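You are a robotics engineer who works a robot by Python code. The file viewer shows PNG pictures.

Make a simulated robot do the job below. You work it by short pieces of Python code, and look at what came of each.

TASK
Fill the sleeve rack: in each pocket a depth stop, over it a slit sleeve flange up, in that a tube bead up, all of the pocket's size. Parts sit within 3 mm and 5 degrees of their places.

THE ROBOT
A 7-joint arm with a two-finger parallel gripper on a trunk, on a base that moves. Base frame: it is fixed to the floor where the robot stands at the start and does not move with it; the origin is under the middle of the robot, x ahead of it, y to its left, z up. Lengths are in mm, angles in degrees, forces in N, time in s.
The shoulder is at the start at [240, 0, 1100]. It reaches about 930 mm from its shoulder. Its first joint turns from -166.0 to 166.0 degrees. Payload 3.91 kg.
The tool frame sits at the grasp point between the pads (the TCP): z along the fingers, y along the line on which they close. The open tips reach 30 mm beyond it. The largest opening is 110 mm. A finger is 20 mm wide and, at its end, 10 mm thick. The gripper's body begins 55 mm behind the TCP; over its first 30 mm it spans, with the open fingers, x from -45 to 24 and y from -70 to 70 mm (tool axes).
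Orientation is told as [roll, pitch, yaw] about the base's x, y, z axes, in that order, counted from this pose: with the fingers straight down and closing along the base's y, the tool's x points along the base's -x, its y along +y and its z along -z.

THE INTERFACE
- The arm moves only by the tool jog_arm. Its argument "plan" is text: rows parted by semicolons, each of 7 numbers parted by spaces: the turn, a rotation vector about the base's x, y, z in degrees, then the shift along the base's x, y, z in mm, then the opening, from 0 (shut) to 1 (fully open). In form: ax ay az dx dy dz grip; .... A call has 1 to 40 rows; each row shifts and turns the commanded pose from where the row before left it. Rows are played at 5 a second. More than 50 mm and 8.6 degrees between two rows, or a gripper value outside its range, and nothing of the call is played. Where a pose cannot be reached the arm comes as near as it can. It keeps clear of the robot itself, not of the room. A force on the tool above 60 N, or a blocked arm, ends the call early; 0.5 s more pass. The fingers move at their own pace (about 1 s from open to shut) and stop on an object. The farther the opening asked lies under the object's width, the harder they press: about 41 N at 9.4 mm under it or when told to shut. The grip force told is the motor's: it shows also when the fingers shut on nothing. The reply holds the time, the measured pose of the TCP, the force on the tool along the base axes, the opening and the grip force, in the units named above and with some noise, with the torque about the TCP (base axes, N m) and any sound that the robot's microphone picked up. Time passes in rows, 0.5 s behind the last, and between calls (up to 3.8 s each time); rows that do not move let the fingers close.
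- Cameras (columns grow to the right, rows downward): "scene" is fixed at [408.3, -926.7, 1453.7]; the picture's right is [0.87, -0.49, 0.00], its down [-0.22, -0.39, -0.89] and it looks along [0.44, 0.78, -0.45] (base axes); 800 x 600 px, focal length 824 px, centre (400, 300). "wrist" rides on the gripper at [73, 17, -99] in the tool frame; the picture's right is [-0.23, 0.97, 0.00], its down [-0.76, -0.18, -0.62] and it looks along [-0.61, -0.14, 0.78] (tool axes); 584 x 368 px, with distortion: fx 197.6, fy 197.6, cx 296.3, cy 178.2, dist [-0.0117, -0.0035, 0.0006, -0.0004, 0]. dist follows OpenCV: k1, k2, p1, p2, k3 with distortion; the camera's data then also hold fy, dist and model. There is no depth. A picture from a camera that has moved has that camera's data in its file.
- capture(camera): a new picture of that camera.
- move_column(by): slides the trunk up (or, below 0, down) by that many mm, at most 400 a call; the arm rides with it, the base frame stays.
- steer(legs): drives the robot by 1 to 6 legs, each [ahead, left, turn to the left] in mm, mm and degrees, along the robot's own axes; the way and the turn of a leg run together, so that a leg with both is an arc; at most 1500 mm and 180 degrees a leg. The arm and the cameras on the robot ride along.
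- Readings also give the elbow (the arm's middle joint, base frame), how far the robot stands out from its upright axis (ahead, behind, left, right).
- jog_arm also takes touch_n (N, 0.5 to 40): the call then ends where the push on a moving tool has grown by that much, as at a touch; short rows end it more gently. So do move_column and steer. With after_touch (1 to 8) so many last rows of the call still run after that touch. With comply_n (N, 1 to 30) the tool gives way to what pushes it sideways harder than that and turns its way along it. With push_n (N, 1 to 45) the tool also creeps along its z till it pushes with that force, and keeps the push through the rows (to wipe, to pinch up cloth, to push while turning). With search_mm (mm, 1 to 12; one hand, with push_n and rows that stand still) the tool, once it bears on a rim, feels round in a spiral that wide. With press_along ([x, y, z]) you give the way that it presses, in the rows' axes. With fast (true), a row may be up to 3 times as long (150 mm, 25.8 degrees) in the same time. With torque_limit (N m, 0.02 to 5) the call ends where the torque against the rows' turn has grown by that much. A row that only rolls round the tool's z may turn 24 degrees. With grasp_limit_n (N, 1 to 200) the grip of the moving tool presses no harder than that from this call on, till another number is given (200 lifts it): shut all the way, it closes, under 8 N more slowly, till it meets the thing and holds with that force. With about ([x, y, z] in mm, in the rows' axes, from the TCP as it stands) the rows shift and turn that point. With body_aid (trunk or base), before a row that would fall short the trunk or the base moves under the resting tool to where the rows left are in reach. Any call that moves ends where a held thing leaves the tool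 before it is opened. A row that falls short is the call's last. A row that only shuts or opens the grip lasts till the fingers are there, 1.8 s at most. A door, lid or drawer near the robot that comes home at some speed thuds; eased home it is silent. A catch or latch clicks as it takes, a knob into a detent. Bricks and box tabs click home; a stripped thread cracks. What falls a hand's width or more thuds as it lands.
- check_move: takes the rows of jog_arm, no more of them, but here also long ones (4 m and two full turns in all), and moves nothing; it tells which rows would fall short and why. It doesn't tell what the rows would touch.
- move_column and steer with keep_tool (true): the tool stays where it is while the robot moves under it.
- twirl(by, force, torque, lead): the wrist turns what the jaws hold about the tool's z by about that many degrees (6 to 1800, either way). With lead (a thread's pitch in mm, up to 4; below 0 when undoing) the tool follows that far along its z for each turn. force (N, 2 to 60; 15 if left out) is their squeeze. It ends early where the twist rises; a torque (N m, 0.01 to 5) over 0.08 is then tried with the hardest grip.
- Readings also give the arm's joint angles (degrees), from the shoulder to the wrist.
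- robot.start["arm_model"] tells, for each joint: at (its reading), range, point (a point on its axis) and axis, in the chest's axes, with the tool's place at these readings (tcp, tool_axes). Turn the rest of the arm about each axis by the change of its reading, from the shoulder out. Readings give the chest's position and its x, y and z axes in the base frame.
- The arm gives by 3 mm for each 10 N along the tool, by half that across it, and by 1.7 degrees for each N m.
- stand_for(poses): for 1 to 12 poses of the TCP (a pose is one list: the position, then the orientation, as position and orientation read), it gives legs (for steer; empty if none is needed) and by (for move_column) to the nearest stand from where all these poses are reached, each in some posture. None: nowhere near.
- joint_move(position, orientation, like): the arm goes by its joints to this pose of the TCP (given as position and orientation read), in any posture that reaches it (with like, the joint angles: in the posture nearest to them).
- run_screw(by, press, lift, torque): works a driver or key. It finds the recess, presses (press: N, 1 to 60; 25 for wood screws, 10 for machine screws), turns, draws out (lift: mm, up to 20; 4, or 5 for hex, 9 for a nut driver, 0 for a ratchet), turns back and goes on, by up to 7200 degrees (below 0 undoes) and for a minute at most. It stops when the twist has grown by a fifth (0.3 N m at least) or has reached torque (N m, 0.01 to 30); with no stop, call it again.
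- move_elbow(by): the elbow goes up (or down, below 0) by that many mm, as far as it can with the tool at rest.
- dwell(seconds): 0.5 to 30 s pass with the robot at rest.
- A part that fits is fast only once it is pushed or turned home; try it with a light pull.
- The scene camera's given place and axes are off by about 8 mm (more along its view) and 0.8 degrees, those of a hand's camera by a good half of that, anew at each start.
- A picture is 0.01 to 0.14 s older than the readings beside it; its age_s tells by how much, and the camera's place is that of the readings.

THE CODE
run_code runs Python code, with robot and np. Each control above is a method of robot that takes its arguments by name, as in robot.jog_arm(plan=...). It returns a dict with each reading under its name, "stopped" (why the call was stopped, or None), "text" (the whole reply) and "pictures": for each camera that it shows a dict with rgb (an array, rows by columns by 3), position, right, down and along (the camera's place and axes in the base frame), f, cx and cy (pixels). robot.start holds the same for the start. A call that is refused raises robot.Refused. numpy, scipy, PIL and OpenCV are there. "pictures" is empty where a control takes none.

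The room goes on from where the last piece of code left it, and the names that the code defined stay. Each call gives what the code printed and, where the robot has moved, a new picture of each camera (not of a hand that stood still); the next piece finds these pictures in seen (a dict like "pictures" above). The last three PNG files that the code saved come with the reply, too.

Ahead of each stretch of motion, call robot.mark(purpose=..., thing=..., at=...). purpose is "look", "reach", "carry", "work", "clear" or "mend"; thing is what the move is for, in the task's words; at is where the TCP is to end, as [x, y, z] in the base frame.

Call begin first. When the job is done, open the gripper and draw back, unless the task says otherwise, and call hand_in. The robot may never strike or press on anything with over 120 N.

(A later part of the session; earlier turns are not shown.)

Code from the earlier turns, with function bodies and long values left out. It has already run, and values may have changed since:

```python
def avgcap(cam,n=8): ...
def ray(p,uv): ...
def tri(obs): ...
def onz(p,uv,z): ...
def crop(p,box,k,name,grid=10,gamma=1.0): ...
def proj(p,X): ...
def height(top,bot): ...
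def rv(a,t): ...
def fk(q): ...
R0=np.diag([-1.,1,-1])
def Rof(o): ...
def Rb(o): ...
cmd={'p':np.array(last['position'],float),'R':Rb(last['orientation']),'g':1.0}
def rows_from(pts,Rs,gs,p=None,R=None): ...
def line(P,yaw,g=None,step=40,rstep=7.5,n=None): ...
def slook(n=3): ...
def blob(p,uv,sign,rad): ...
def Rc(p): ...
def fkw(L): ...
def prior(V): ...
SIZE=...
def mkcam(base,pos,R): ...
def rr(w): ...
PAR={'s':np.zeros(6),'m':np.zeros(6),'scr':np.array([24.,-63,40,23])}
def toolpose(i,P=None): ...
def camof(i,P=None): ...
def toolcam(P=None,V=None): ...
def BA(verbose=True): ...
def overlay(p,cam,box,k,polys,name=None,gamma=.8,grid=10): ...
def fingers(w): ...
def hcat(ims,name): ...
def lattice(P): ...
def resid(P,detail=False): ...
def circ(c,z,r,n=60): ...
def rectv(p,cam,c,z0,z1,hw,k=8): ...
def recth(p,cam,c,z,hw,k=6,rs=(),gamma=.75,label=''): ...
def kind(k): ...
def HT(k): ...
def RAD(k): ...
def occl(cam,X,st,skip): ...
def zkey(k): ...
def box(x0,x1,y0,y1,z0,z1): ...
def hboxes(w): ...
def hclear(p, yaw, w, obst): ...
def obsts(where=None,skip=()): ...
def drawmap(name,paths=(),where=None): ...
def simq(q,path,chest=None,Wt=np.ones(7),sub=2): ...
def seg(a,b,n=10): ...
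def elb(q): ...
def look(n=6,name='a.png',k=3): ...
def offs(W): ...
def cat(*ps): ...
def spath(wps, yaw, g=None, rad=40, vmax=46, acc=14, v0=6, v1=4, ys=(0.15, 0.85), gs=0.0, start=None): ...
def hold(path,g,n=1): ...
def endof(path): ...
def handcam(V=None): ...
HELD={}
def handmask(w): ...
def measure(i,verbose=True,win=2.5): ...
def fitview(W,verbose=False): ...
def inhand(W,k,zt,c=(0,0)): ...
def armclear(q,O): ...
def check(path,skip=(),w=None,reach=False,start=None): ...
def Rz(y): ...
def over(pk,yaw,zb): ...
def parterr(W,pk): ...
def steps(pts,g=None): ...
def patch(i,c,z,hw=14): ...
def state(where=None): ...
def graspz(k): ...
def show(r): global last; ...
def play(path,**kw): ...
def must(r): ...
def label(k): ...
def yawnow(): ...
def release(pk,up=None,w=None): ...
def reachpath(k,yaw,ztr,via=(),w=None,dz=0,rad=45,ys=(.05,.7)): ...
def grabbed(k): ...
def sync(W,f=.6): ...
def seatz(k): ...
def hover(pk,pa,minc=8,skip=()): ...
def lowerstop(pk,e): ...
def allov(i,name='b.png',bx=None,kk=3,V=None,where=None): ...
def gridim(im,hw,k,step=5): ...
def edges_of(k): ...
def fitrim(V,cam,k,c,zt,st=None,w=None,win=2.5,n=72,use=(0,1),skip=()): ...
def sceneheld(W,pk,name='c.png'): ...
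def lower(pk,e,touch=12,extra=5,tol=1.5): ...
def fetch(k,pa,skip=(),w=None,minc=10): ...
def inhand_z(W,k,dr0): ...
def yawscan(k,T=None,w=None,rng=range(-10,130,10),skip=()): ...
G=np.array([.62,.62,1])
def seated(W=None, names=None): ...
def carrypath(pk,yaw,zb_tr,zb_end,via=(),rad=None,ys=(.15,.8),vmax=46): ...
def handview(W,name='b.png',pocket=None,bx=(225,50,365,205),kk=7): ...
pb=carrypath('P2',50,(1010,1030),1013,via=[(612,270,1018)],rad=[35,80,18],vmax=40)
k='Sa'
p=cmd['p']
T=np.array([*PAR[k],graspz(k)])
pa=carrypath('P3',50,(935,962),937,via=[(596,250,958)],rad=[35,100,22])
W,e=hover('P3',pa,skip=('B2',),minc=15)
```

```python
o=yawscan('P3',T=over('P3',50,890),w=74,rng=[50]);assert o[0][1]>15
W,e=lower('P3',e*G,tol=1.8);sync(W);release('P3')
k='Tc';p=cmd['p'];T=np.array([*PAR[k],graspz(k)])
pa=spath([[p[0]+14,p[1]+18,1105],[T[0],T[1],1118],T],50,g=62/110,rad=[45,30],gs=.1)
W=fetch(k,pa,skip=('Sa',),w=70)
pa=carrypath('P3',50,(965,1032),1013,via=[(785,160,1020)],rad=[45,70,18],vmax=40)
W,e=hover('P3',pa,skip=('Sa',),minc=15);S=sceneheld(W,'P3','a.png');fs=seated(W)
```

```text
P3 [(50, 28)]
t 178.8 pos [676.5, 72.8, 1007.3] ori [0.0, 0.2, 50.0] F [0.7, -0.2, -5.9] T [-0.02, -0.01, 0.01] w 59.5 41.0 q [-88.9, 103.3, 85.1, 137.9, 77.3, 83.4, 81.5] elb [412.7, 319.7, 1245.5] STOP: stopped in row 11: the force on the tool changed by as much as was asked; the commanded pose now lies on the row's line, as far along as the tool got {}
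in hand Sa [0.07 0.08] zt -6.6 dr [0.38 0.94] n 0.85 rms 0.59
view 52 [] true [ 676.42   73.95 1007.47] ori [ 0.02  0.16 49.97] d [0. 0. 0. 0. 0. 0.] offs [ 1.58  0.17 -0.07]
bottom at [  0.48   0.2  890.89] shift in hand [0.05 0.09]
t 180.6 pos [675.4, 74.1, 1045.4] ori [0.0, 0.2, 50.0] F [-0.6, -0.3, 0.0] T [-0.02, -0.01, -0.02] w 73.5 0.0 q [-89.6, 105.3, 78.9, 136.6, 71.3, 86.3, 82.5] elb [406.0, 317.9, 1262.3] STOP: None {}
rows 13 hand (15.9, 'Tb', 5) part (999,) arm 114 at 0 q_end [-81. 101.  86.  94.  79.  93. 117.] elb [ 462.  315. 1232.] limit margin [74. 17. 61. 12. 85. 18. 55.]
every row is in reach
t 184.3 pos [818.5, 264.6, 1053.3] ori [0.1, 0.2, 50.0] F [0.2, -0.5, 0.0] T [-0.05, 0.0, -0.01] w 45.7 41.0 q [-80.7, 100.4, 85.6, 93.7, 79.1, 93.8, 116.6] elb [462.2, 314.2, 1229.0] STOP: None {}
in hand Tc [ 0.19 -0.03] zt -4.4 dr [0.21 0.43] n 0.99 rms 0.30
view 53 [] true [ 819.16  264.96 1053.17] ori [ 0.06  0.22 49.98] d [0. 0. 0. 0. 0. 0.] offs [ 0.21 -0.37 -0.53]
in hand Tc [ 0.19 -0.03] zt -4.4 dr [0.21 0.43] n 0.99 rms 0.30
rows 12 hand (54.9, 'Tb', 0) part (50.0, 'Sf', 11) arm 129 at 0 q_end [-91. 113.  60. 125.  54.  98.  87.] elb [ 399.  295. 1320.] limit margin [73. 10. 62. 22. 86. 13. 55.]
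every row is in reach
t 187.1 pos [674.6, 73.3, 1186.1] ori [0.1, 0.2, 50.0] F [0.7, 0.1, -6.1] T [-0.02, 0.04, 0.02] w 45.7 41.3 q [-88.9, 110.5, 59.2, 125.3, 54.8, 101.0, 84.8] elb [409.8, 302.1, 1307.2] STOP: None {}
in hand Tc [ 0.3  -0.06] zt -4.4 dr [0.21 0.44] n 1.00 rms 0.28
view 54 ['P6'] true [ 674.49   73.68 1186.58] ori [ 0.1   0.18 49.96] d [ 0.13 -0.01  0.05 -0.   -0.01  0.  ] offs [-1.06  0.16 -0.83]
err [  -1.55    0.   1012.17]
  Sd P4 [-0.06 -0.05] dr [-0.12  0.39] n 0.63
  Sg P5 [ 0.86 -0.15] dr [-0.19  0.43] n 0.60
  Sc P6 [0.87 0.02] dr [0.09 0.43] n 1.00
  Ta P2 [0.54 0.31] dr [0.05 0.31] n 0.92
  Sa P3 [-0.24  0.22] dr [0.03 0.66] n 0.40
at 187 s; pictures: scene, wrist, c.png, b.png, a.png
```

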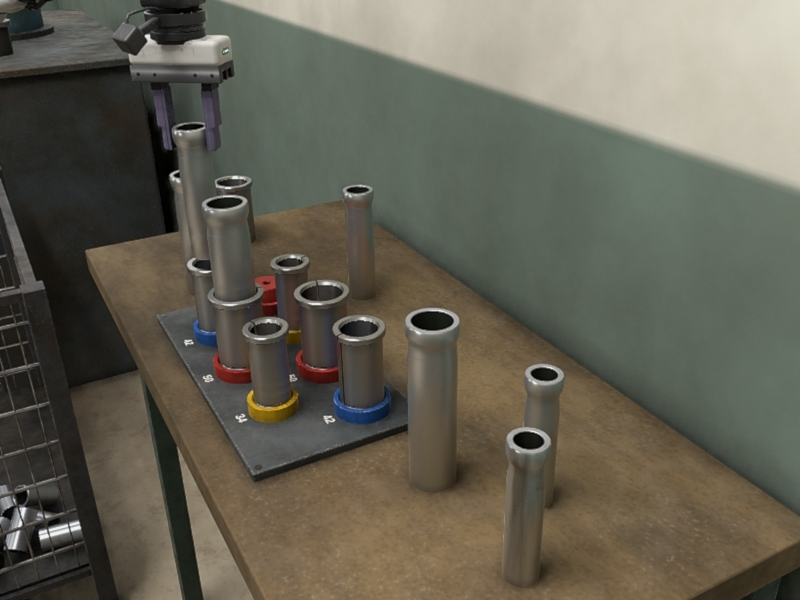

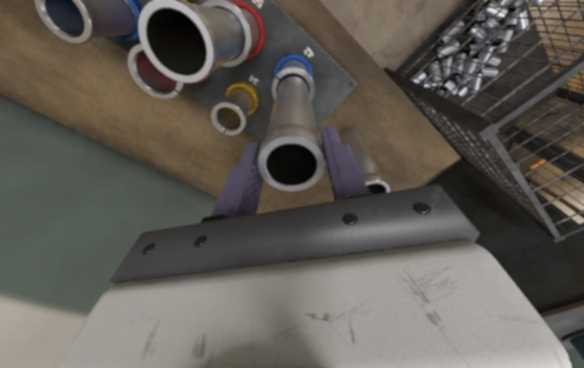

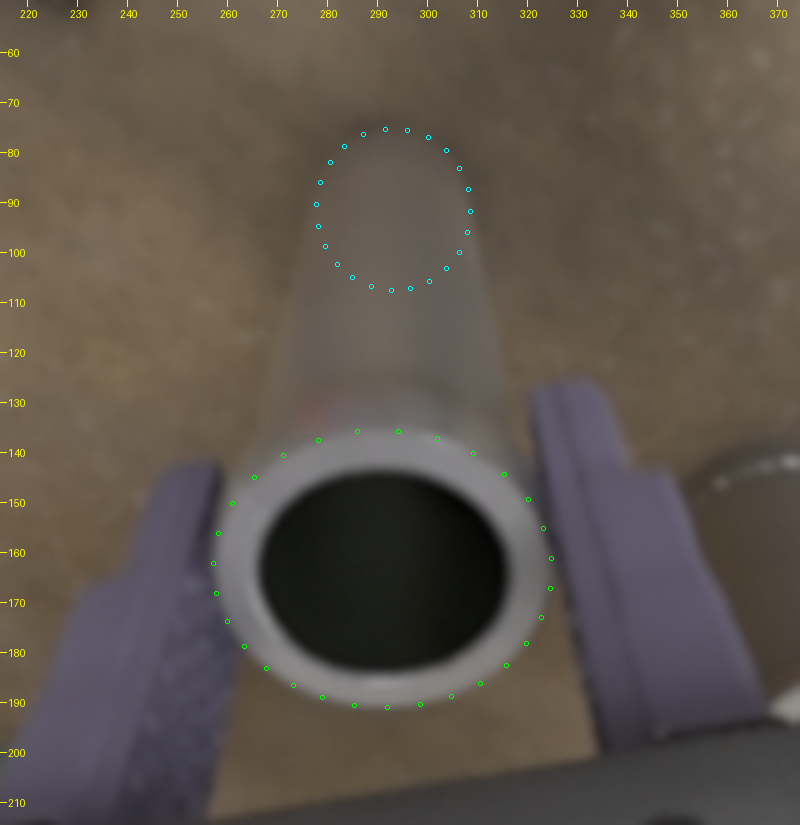

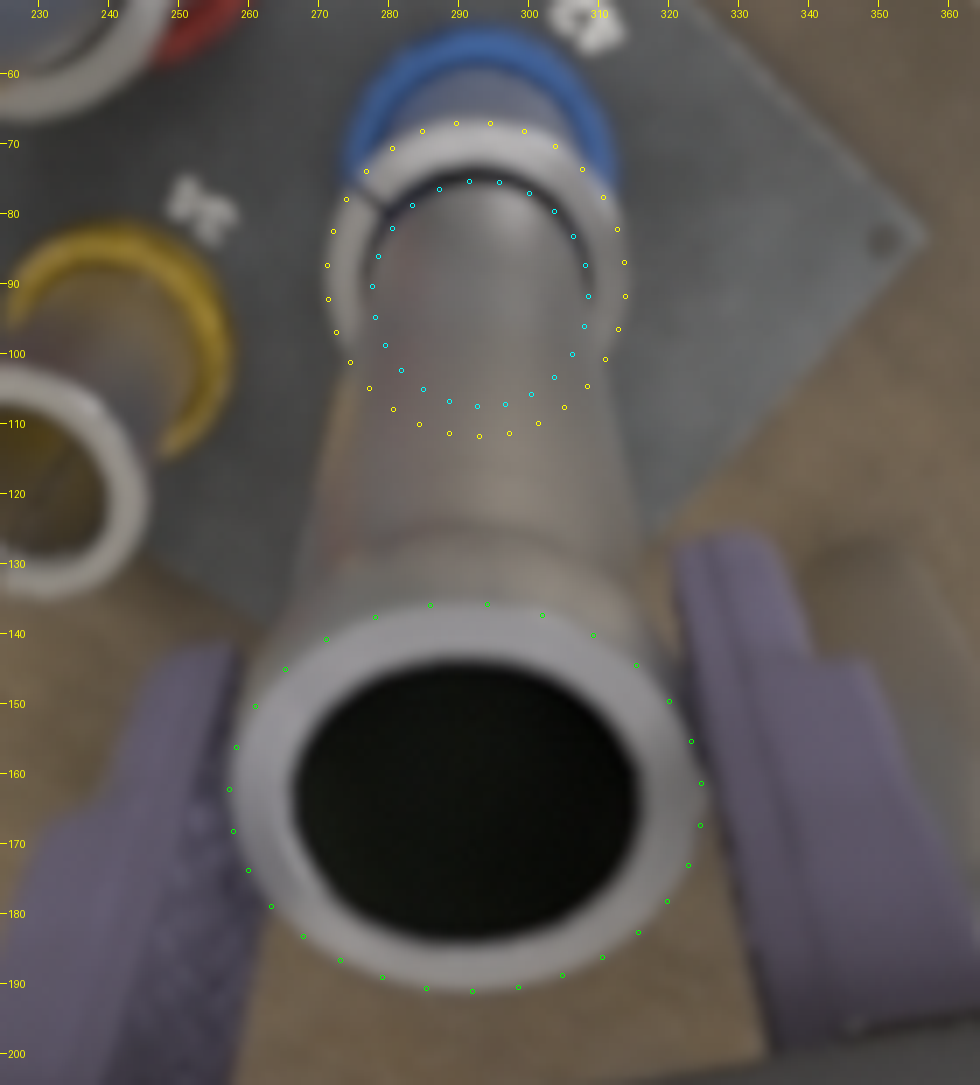

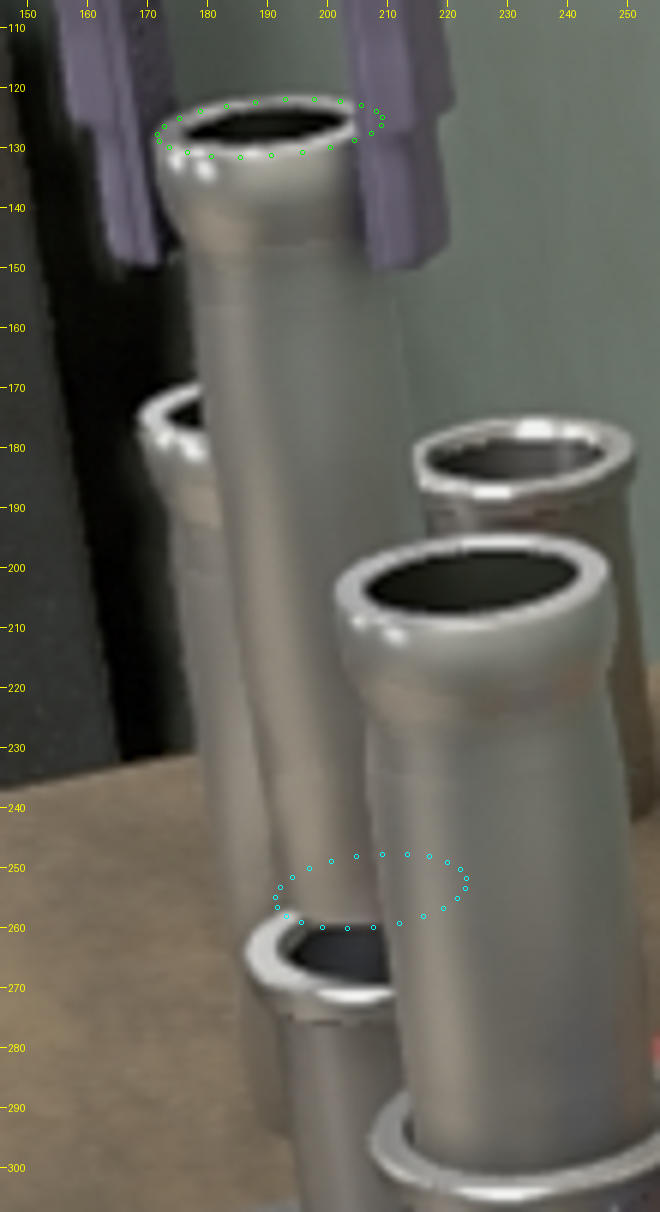

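```python
W,e=lower('P3',e*G,touch=14,extra=4.5,tol=2);release('P3',up=42)
k='Sb';o=yawscan(k);o=yawscan('P7',T=np.array([*PAR['P7'],1005]),w=82)
p=cmd['p'];T=np.array([*PAR[k],graspz(k)])
pa=spath([[p[0]+12,p[1]+22,1152],[785,300,1110],[T[0],T[1],1075],T],92,g=84/110,rad=[15,60,40],gs=.1,ys=(.08,.75))
W=fetch(k,pa,skip=('Tc',))
pa=carrypath('P7',92,(935,962),937,via=[(835,225,958)],rad=[35,90,22]);check(pa,skip=('R1',),reach=True)
```

```text
t 191.2 pos [676.4, 73.8, 1100.1] ori [0.1, 0.1, 50.0] F [-0.7, -0.4, -0.1] T [0.16, 0.05, -0.02] w 45.7 40.3 q [-89.1, 105.4, 69.7, 133.0, 64.8, 93.8, 82.8] elb [409.8, 317.3, 1268.8] STOP: None {}
in hand Tc [ 0.29 -0.03] zt -4.4 dr [0.21 0.41] n 1.00 rms 0.26
view 55 [] true [ 676.06   73.86 1100.45] ori [ 0.12  0.12 50.  ] d [0. 0. 0. 0. 0. 0.] offs [-0.45  0.35  3.11]
bottom at [  0.09   0.38 926.04] shift in hand [-0.    0.03]
t 193.3 pos [678.1, 73.3, 1141.0] ori [0.1, 0.2, 50.0] F [0.4, 0.3, -0.1] T [-0.01, 0.0, 0.05] w 59.3 0.1 q [-88.7, 107.6, 64.4, 129.4, 59.9, 97.3, 83.7] elb [412.9, 307.1, 1281.2] STOP: None {}
Sb [(-10, 115), (0, 117), (10, 122), (20, 111), (30, 97), (40, 85), (50, 79), (60, 77), (70, 71), (80, 69), (90, 75), (100, 86), (110, 101), (120, 115)]
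P7 [(-10, 24), (0, 24), (10, 14), (20, 0), (30, 0), (40, 0), (50, 0), (60, 0), (70, 5), (80, 18), (90, 22), (100, 22), (110, 20), (120, 21)]
rows 15 hand (15.9, 'Tb', 6) part (999,) arm 103 at 14 q_end [-79.  95.  91.  69.  85.  91.  98.] elb [ 477.  317. 1192.] limit margin [73. 17. 56. 19. 79. 15. 73.]
every row is in reach
t 197.6 pos [824.9, 417.1, 994.8] ori [0.2, 0.1, 92.0] F [1.0, 0.2, -0.2] T [0.01, 0.07, -0.03] w 67.5 40.8 q [-78.4, 95.1, 91.2, 68.2, 84.8, 91.0, 98.5] elb [478.8, 315.6, 1191.2] STOP: None {}
in hand Sb [-0.77  0.03] zt -6.5 dr [0.01 0.25] n 0.93 rms 0.57
view 56 [] true [824.45 417.33 995.57] ori [ 0.19  0.06 92.03] d [0. 0. 0. 0. 0. 0.] offs [0.31 0.73 0.87]
in hand Sb [-0.77  0.03] zt -6.5 dr [0.01 0.25] n 0.93 rms 0.57
rows 12 hand (24.9, 'Tc', 11) part (27.7, 'P7', 11) arm 111 at 0 q_end [-81. 103.  83. 117.  75.  90.  51.] elb [ 460.  313. 1247.] limit margin [83. 20. 56. 30. 80. 20. 73.]
every row is in reach
at 198 s; pictures: scene, wrist, b.png, c.png
```

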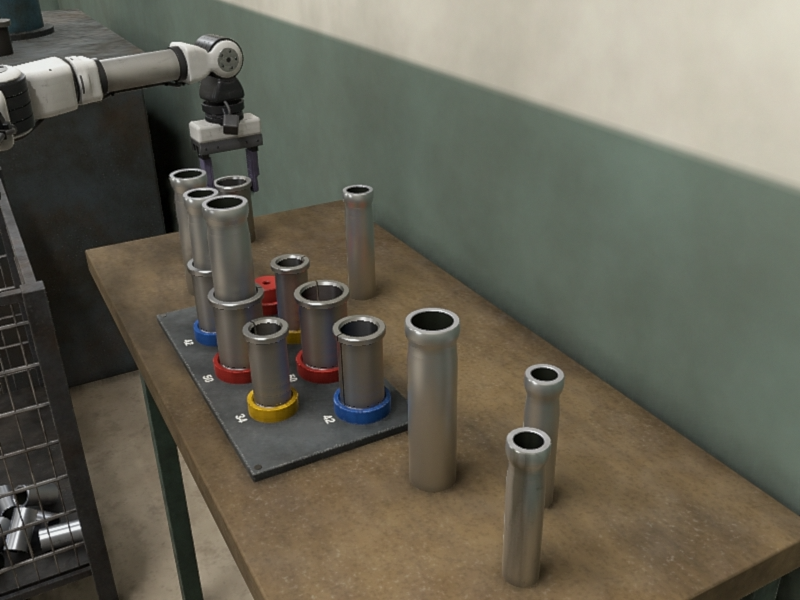

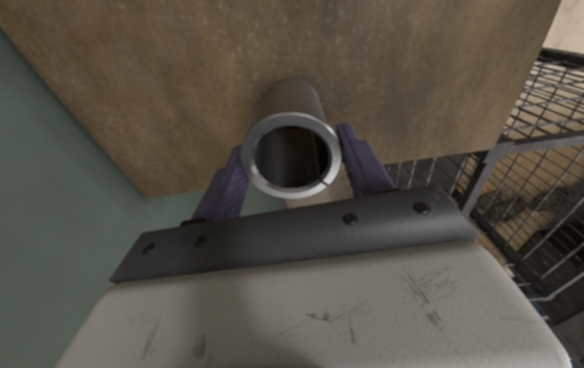

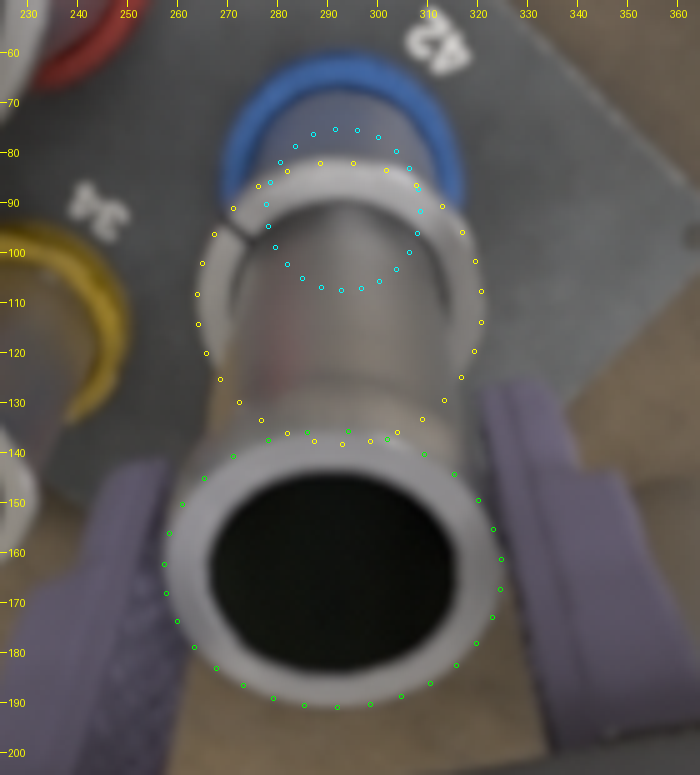

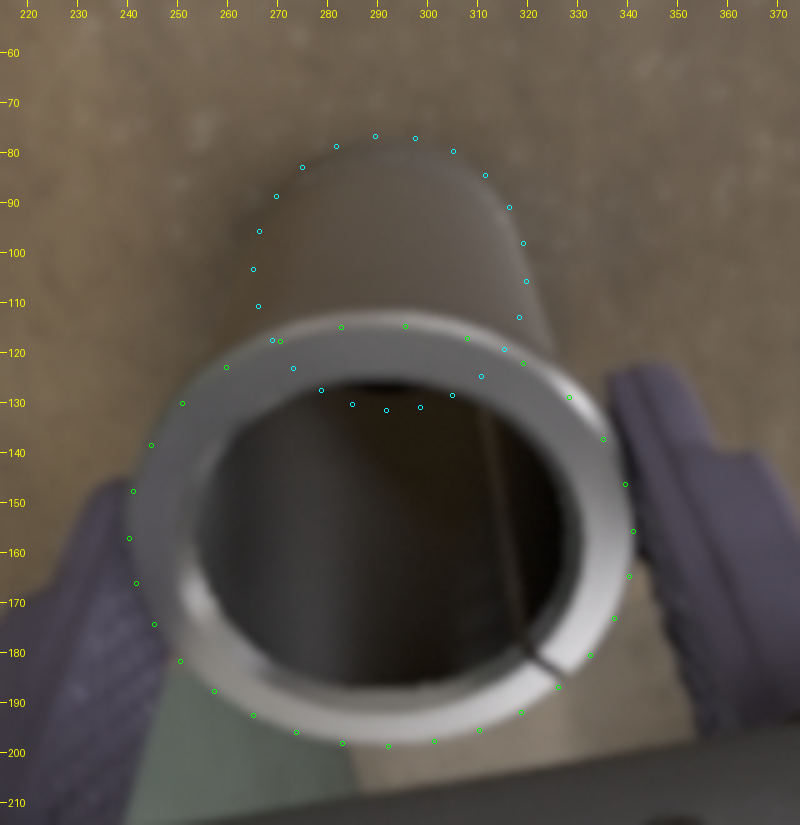

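```python
W,e=hover('P7',pa,skip=('R1',),minc=15);S=sceneheld(W,'P7','c.png');fs=seated(W)
```

```text
rows 12 hand (24.9, 'Tc', 11) part (27.7, 'P7', 11) arm 111 at 0 q_end [-81. 103.  83. 117.  75.  90.  51.] elb [ 460.  313. 1247.] limit margin [83. 20. 56. 30. 80. 20. 73.]
every row is in reach
t 200.4 pos [769.3, 125.1, 1054.2] ori [0.1, 0.1, 92.0] F [0.3, 1.0, -7.3] T [0.02, -0.01, 0.02] w 67.5 41.0 q [-81.1, 103.3, 82.7, 117.0, 74.9, 90.4, 51.5] elb [457.2, 314.3, 1247.9] STOP: None {}
in hand Sb [-0.96 -0.01] zt -6.5 dr [0.23 0.31] n 0.94 rms 0.59
view 57 ['P7'] true [ 769.21  125.6  1054.54] ori [ 0.07  0.01 92.01] d [-0.07  0.01 -0.    0.    0.   -0.  ] offs [0.54 0.51 1.06]
err [  0.44   0.29 938.06]
  Tc P3 [-1.16  0.39] dr [-0.13  0.76] n 0.47
at 200 s; pictures: scene, wrist, a.png, b.png, c.png
```

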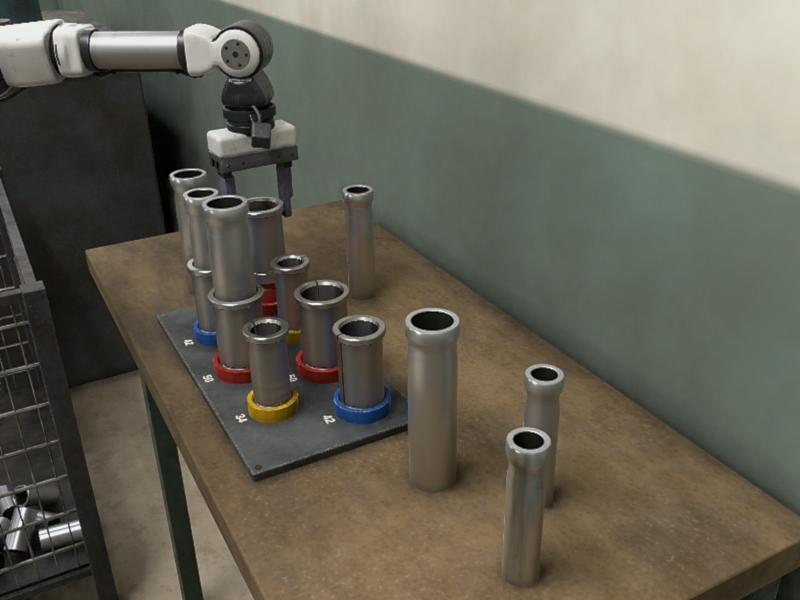

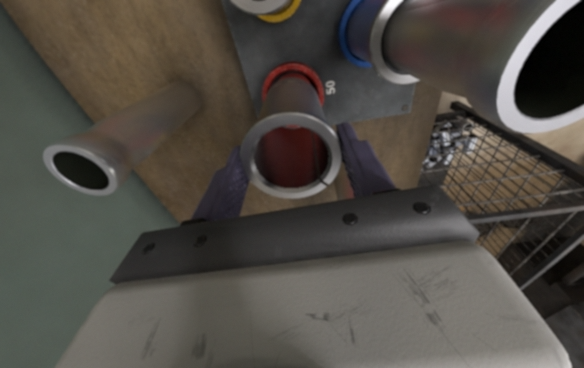

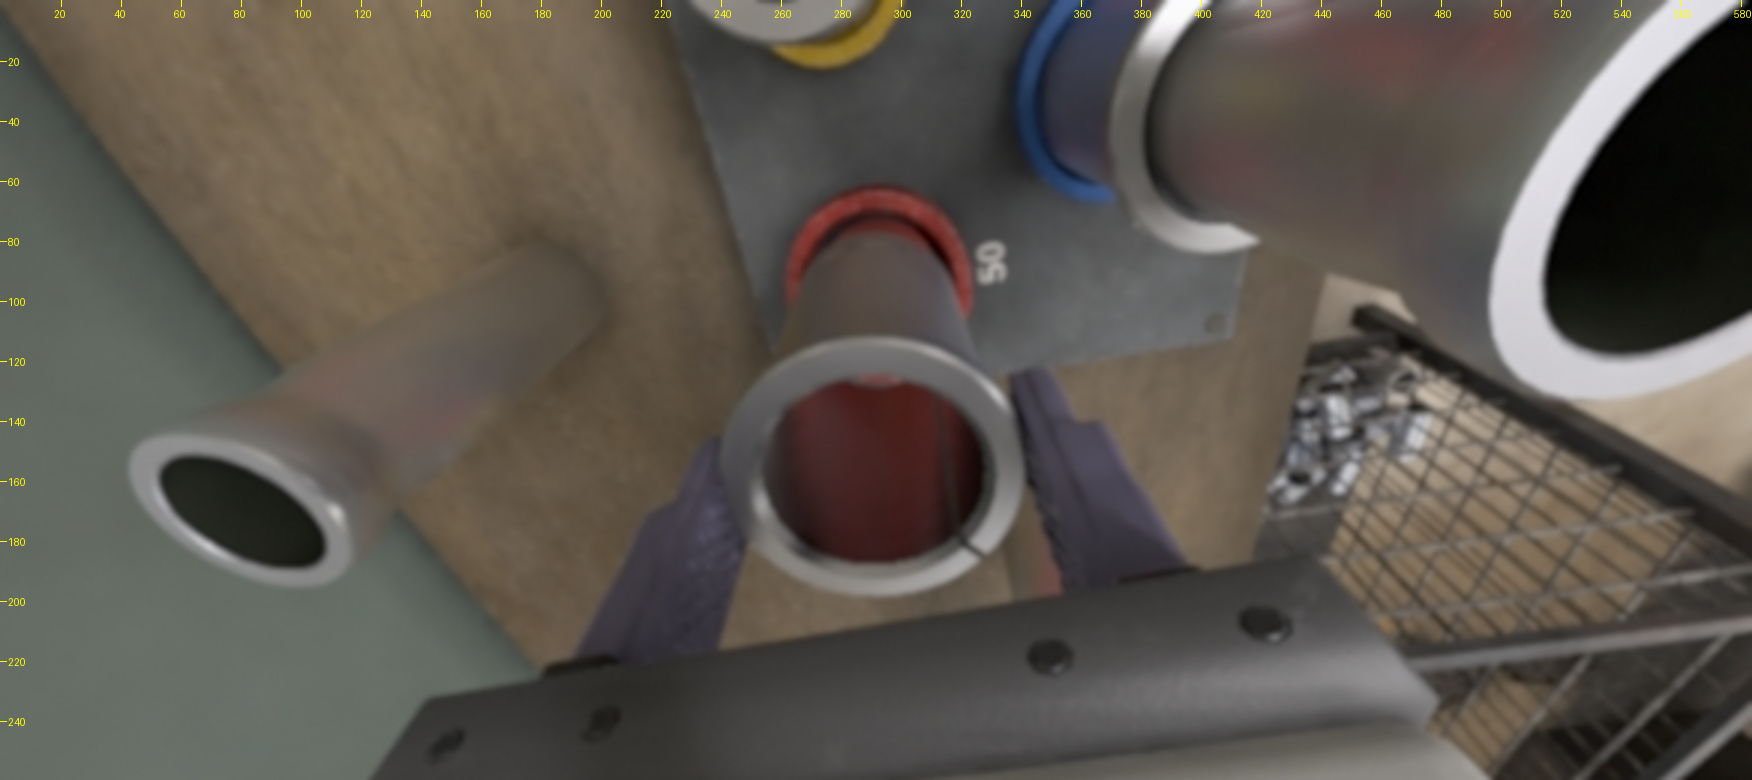

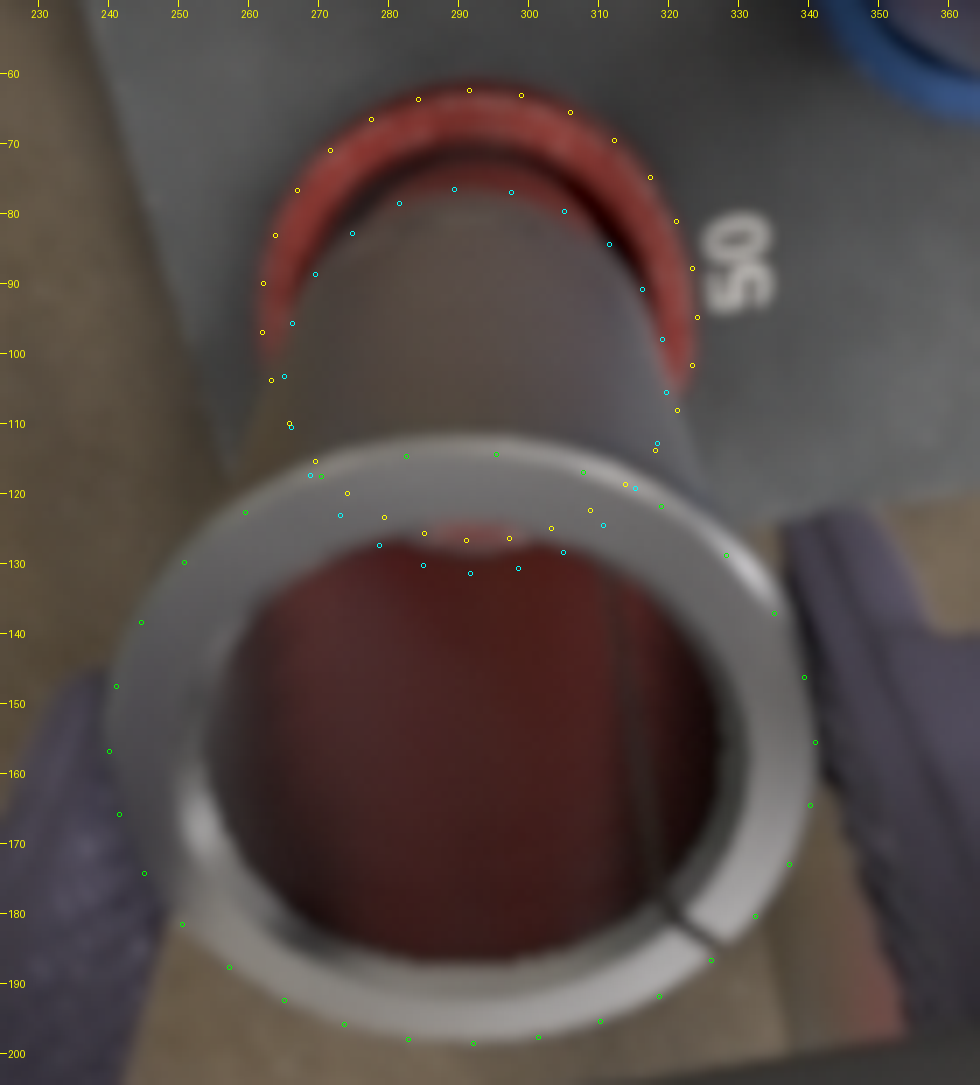

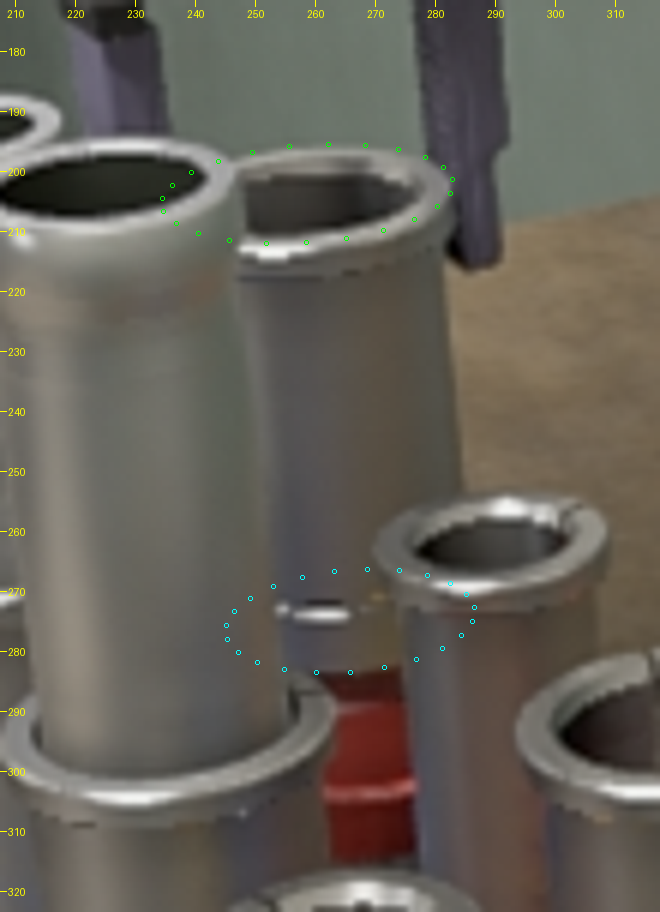

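```python
W,e=lower('P7',e*G,tol=1.8);sync(W);release('P7')
k='Tb';p=cmd['p'];T=np.array([*PAR[k],graspz(k)])
pa=spath([[p[0],p[1]+5,1130],[T[0],T[1],1135],T],80,g=70/110,rad=[55,28],gs=.1,ys=(.3,.75))
W=fetch(k,pa,skip=('Sb',),w=78)
pa=carrypath('P7',70,(1030,1032),1013,rad=[60,18],vmax=40)
W,e=hover('P7',pa,skip=('Sb',),minc=15);S=sceneheld(W,'P7','a.png');fs=seated(W)
```

```text
t 203.4 pos [768.2, 124.3, 1007.6] ori [0.1, 0.1, 92.0] F [0.8, 0.2, -4.7] T [-0.03, 0.01, -0.03] w 67.5 41.3 q [-81.0, 100.3, 88.0, 118.8, 80.0, 86.9, 50.6] elb [459.9, 316.2, 1226.4] STOP: stopped in row 11: the force on the tool changed by as much as was asked; the commanded pose now lies on the row's line, as far along as the tool got {}
in hand Sb [-0.86 -0.06] zt -6.5 dr [0.22 0.16] n 0.94 rms 0.48
view 58 ['P7', 'Td'] true [ 767.82  125.28 1007.76] ori [ 0.09  0.01 92.03] d [-0.11  0.12 -0.09 -0.    0.    0.  ] offs [-0.58  0.37 -0.09]
bottom at [ -0.93   0.08 891.28] shift in hand [ 0.1  -0.05]
t 205.0 pos [766.9, 124.8, 1045.2] ori [0.0, 0.0, 92.1] F [0.8, 0.1, 0.2] T [0.0, 0.0, 0.0] w 81.3 0.0 q [-81.4, 102.8, 83.6, 117.8, 75.7, 89.6, 51.2] elb [459.8, 314.1, 1243.1] STOP: None {}
rows 11 hand (22.7, 'Tc', 0) part (999,) arm 123 at 0 q_end [-97.  99.  78. 114.  77.  98.  82.] elb [ 359.  329. 1224.] limit margin [67. 17. 65. 30. 87. 14. 90.]
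every row is in reach
t 208.5 pos [707.4, 248.6, 1072.6] ori [0.0, 0.2, 80.1] F [1.0, 0.2, -0.6] T [0.01, -0.02, 0.01] w 53.3 41.3 q [-98.2, 102.2, 79.8, 114.1, 74.5, 94.2, 82.7] elb [354.4, 320.4, 1243.5] STOP: None {}
in hand Tb [ 0.39 -0.  ] zt -4.5 dr [0.09 0.39] n 1.00 rms 0.25
view 59 [] true [ 707.43  249.41 1073.29] ori [ 0.04  0.18 80.07] d [0. 0. 0. 0. 0. 0.] offs [-0.01 -0.03 -0.41]
in hand Tb [ 0.39 -0.  ] zt -4.5 dr [0.09 0.39] n 1.00 rms 0.25
rows 11 hand (88.9, 'Tc', 0) part (50.8, 'Sa', 10) arm 194 at 0 q_end [-81. 116.  70. 105.  59. 101.  78.] elb [ 454.  283. 1329.] limit margin [66.  7. 68. 33. 90. 10. 83.]
every row is in reach
t 211.3 pos [767.7, 124.0, 1207.1] ori [0.1, 0.1, 70.1] F [1.8, -0.1, -7.1] T [-0.02, -0.03, -0.02] w 53.3 40.6 q [-79.7, 112.5, 67.7, 105.5, 61.6, 103.6, 76.5] elb [464.3, 286.6, 1310.6] STOP: None {}
in hand Tb [ 0.33 -0.03] zt -4.5 dr [0.07 0.32] n 1.00 rms 0.29
view 60 ['Td'] true [ 767.78  124.43 1207.13] ori [ 0.07  0.07 70.09] d [-0.31  0.01 -0.22  0.    0.02 -0.  ] offs [-0.75  0.48 -0.35]
err [  -1.05    0.28 1012.65]
  Sc P6 [1.23 0.6 ] dr [-0.55  1.01] n 0.58
  Tc P3 [-0.52  0.46] dr [0.19 0.48] n 0.40
  Sb P7 [-0.06  0.72] dr [-0.02  0.85] n 0.38
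at 211 s; pictures: scene, wrist, c.png, b.png, a.png
```

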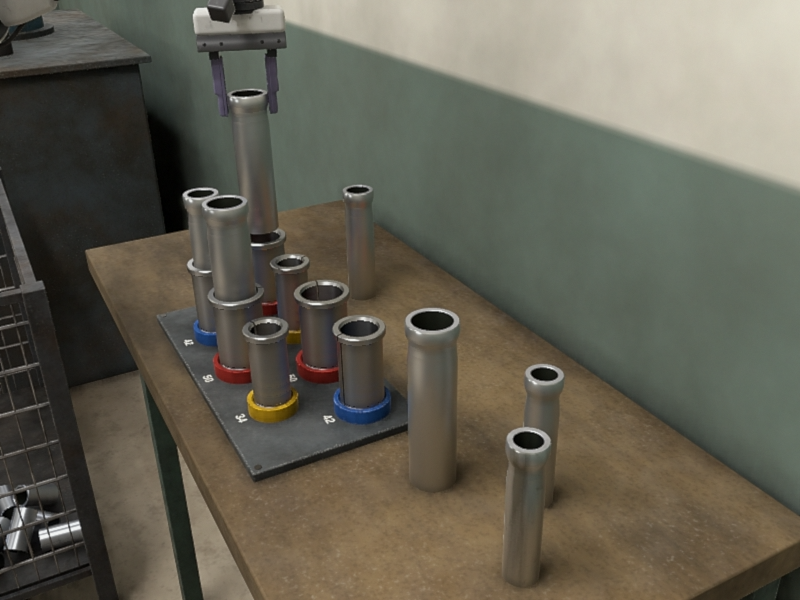

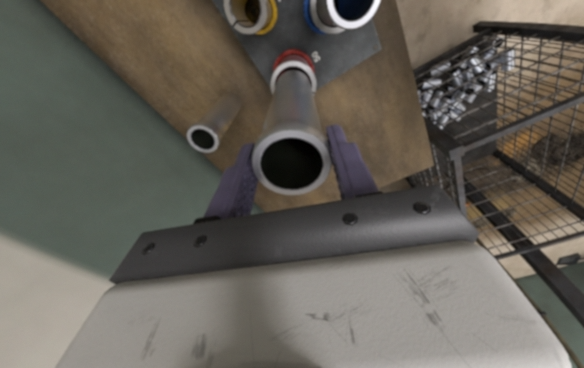

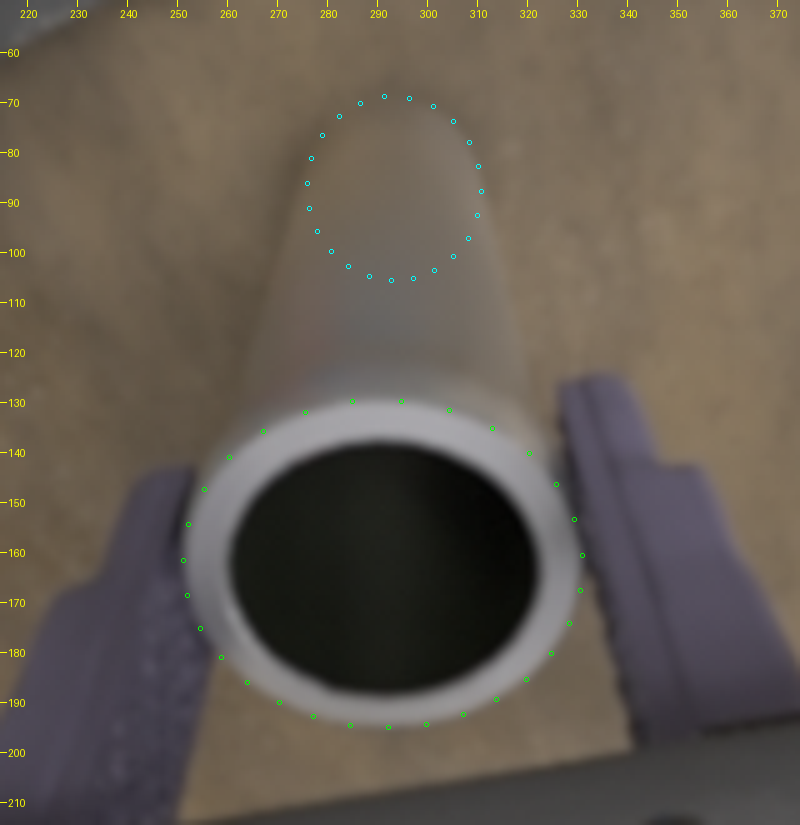

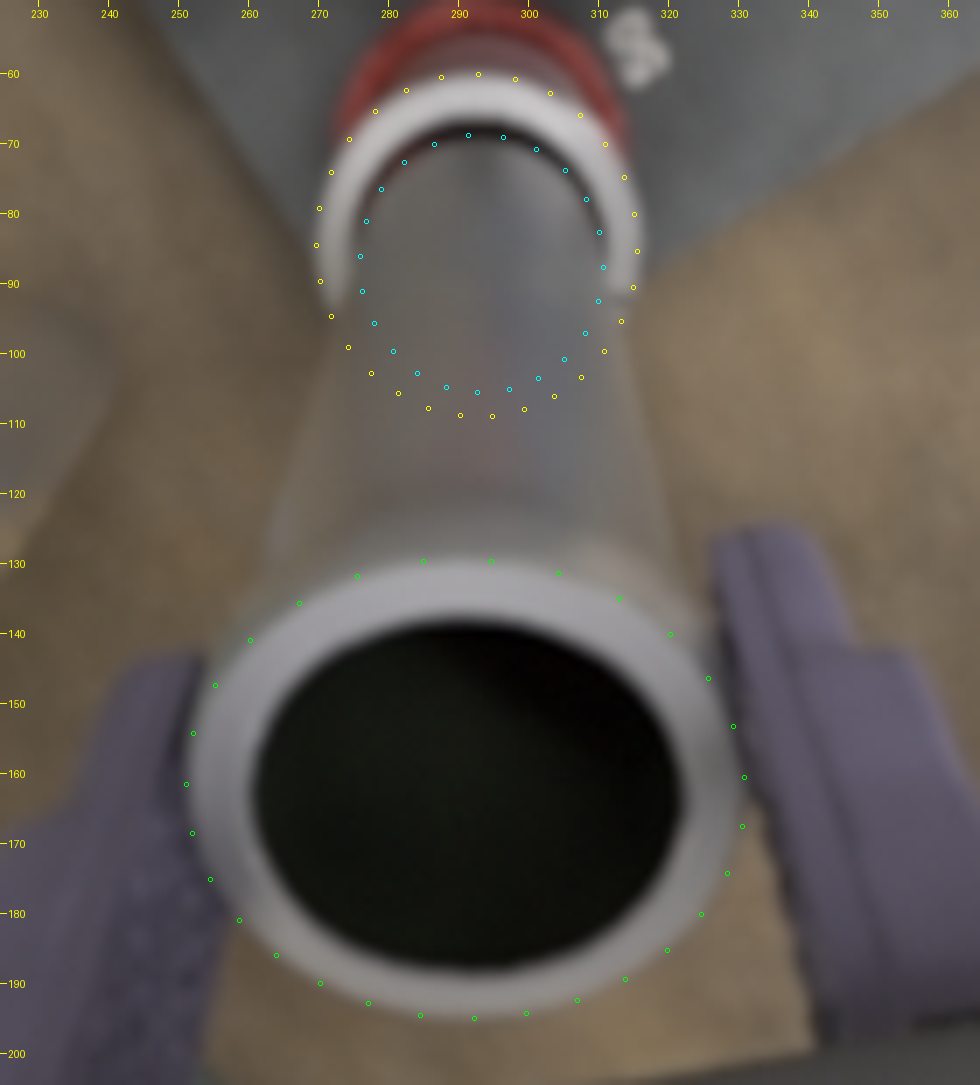

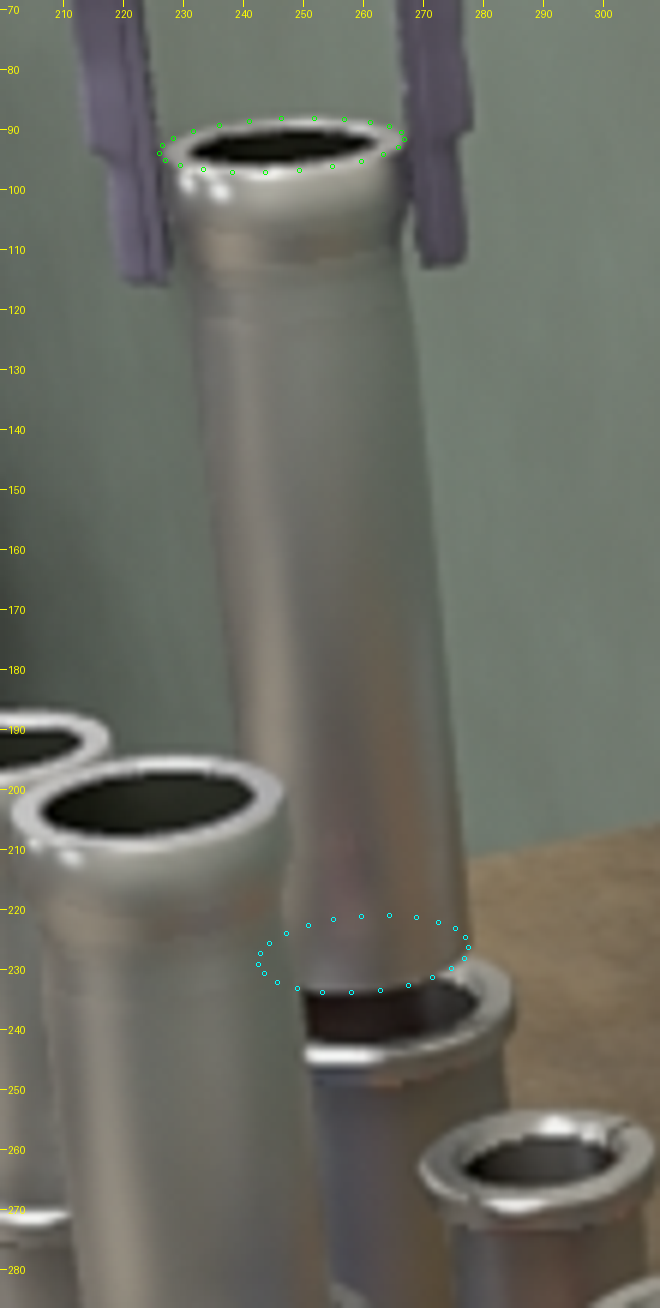

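```python
W,e=lower('P7',(e-[0,.4,0])*G,touch=14,extra=4.5,tol=2);release('P7',up=42)
k='Td';p=cmd['p'];T=np.array([*PAR[k],graspz(k)])
pa=spath([[p[0]+25,p[1]-4,1172],[T[0],T[1],1160],T],60,g=62/110,rad=[14,55],gs=.1)
W=fetch(k,pa,skip=('Tb',),w=68)
pa=carrypath('P4',55,(960,1032),1013,via=[(858,-60,1025)],rad=[45,70,18],vmax=42)
W,e=hover('P4',pa,skip=('Sd',),minc=15);S=sceneheld(W,'P4','a.png');fs=seated(W)
```

```text
t 216.0 pos [768.5, 122.7, 1120.5] ori [0.1, 0.1, 70.1] F [-0.4, -0.2, -5.3] T [-0.06, 0.04, 0.01] w 53.3 41.2 q [-80.6, 106.2, 74.9, 113.2, 68.9, 96.9, 74.2] elb [459.1, 306.3, 1270.8] STOP: stopped in row 19: the force on the tool changed by as much as was asked; the commanded pose now lies on the row's line, as far along as the tool got {}
in hand Tb [0.32 0.04] zt -4.5 dr [0.05 0.3 ] n 1.00 rms 0.28
view 61 ['Td'] true [ 768.42  124.59 1121.33] ori [ 0.06  0.1  70.11] d [-0.08  0.82  0.05  0.01 -0.    0.03] offs [-0.76  0.55  0.17]
bottom at [ -0.49   0.32 926.85] shift in hand [-0.01  0.07]
t 217.8 pos [770.4, 123.5, 1162.4] ori [0.1, 0.1, 70.1] F [-0.2, 0.5, 0.1] T [-0.01, 0.0, 0.0] w 67.3 0.3 q [-80.0, 108.9, 71.2, 109.7, 65.3, 100.3, 75.1] elb [459.6, 299.5, 1290.1] STOP: None {}
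rows 10 hand (64.5, 'Tc', 0) part (999,) arm 71 at 8 q_end [-58. 101.  87.  89.  79.  93.  89.] elb [ 586.  256. 1233.] limit margin [86. 14. 60. 40. 85. 14. 82.]
every row is in reach
t 221.3 pos [912.6, 101.4, 1053.6] ori [0.2, 0.2, 60.0] F [1.3, -0.1, 0.3] T [0.03, 0.03, -0.02] w 45.2 41.2 q [-58.4, 100.7, 86.8, 88.8, 79.1, 93.5, 89.3] elb [585.1, 255.5, 1230.1] STOP: None {}
in hand Td [1.58 0.02] zt -4.9 dr [0.21 0.43] n 1.00 rms 0.26
view 62 [] true [ 912.22  101.75 1053.68] ori [ 0.16  0.21 59.99] d [0. 0. 0. 0. 0. 0.] offs [-0.33 -0.98 -0.02]
in hand Td [1.58 0.02] zt -4.9 dr [0.21 0.43] n 1.00 rms 0.26
rows 14 hand (57.0, 'Tb', 0) part (26.8, 'Sg', 8) arm 80 at 0 q_end [-39. 118.  74. 108.  58.  95.  51.] elb [ 636.  143. 1342.] limit margin [106.   5.  61.  39.  86.  14.  82.]
every row is in reach
t 224.6 pos [761.2, -193.9, 1187.8] ori [0.0, 0.2, 55.0] F [-0.2, 0.3, -6.5] T [-0.02, -0.01, 0.0] w 45.2 40.7 q [-36.9, 112.5, 69.8, 107.8, 61.8, 100.7, 47.7] elb [652.9, 143.2, 1311.1] STOP: None {}
in hand Td [ 1.63 -0.03] zt -4.9 dr [0.31 0.44] n 0.99 rms 0.28
view 63 ['P1', 'Te', 'Tf'] true [ 761.25 -192.11 1188.28] ori [ 0.04  0.13 55.01] d [ 0.29  0.47  0.03  0.02 -0.01  0.02] offs [-0.51 -0.27  0.36]
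err [  -0.77   -0.53 1013.36]
  Sd P4 [ 0.18 -0.6 ] dr [-0.1   0.92] n 0.44
  Sg P5 [ 0.82 -0.01] dr [0.11 0.21] n 0.44
  Sc P6 [ 0.49 -0.75] dr [ 0.46 -0.05] n 0.92
  Se P1 [0.54 0.02] dr [-0.18  1.02] n 1.00
  Ta P2 [0.32 0.28] dr [ 0.3  -0.01] n 1.00
  Tc P3 [ 0.01 -0.28] dr [ 0.64 -0.4 ] n 0.91
at 225 s; pictures: scene, wrist, c.png, b.png, a.png
```

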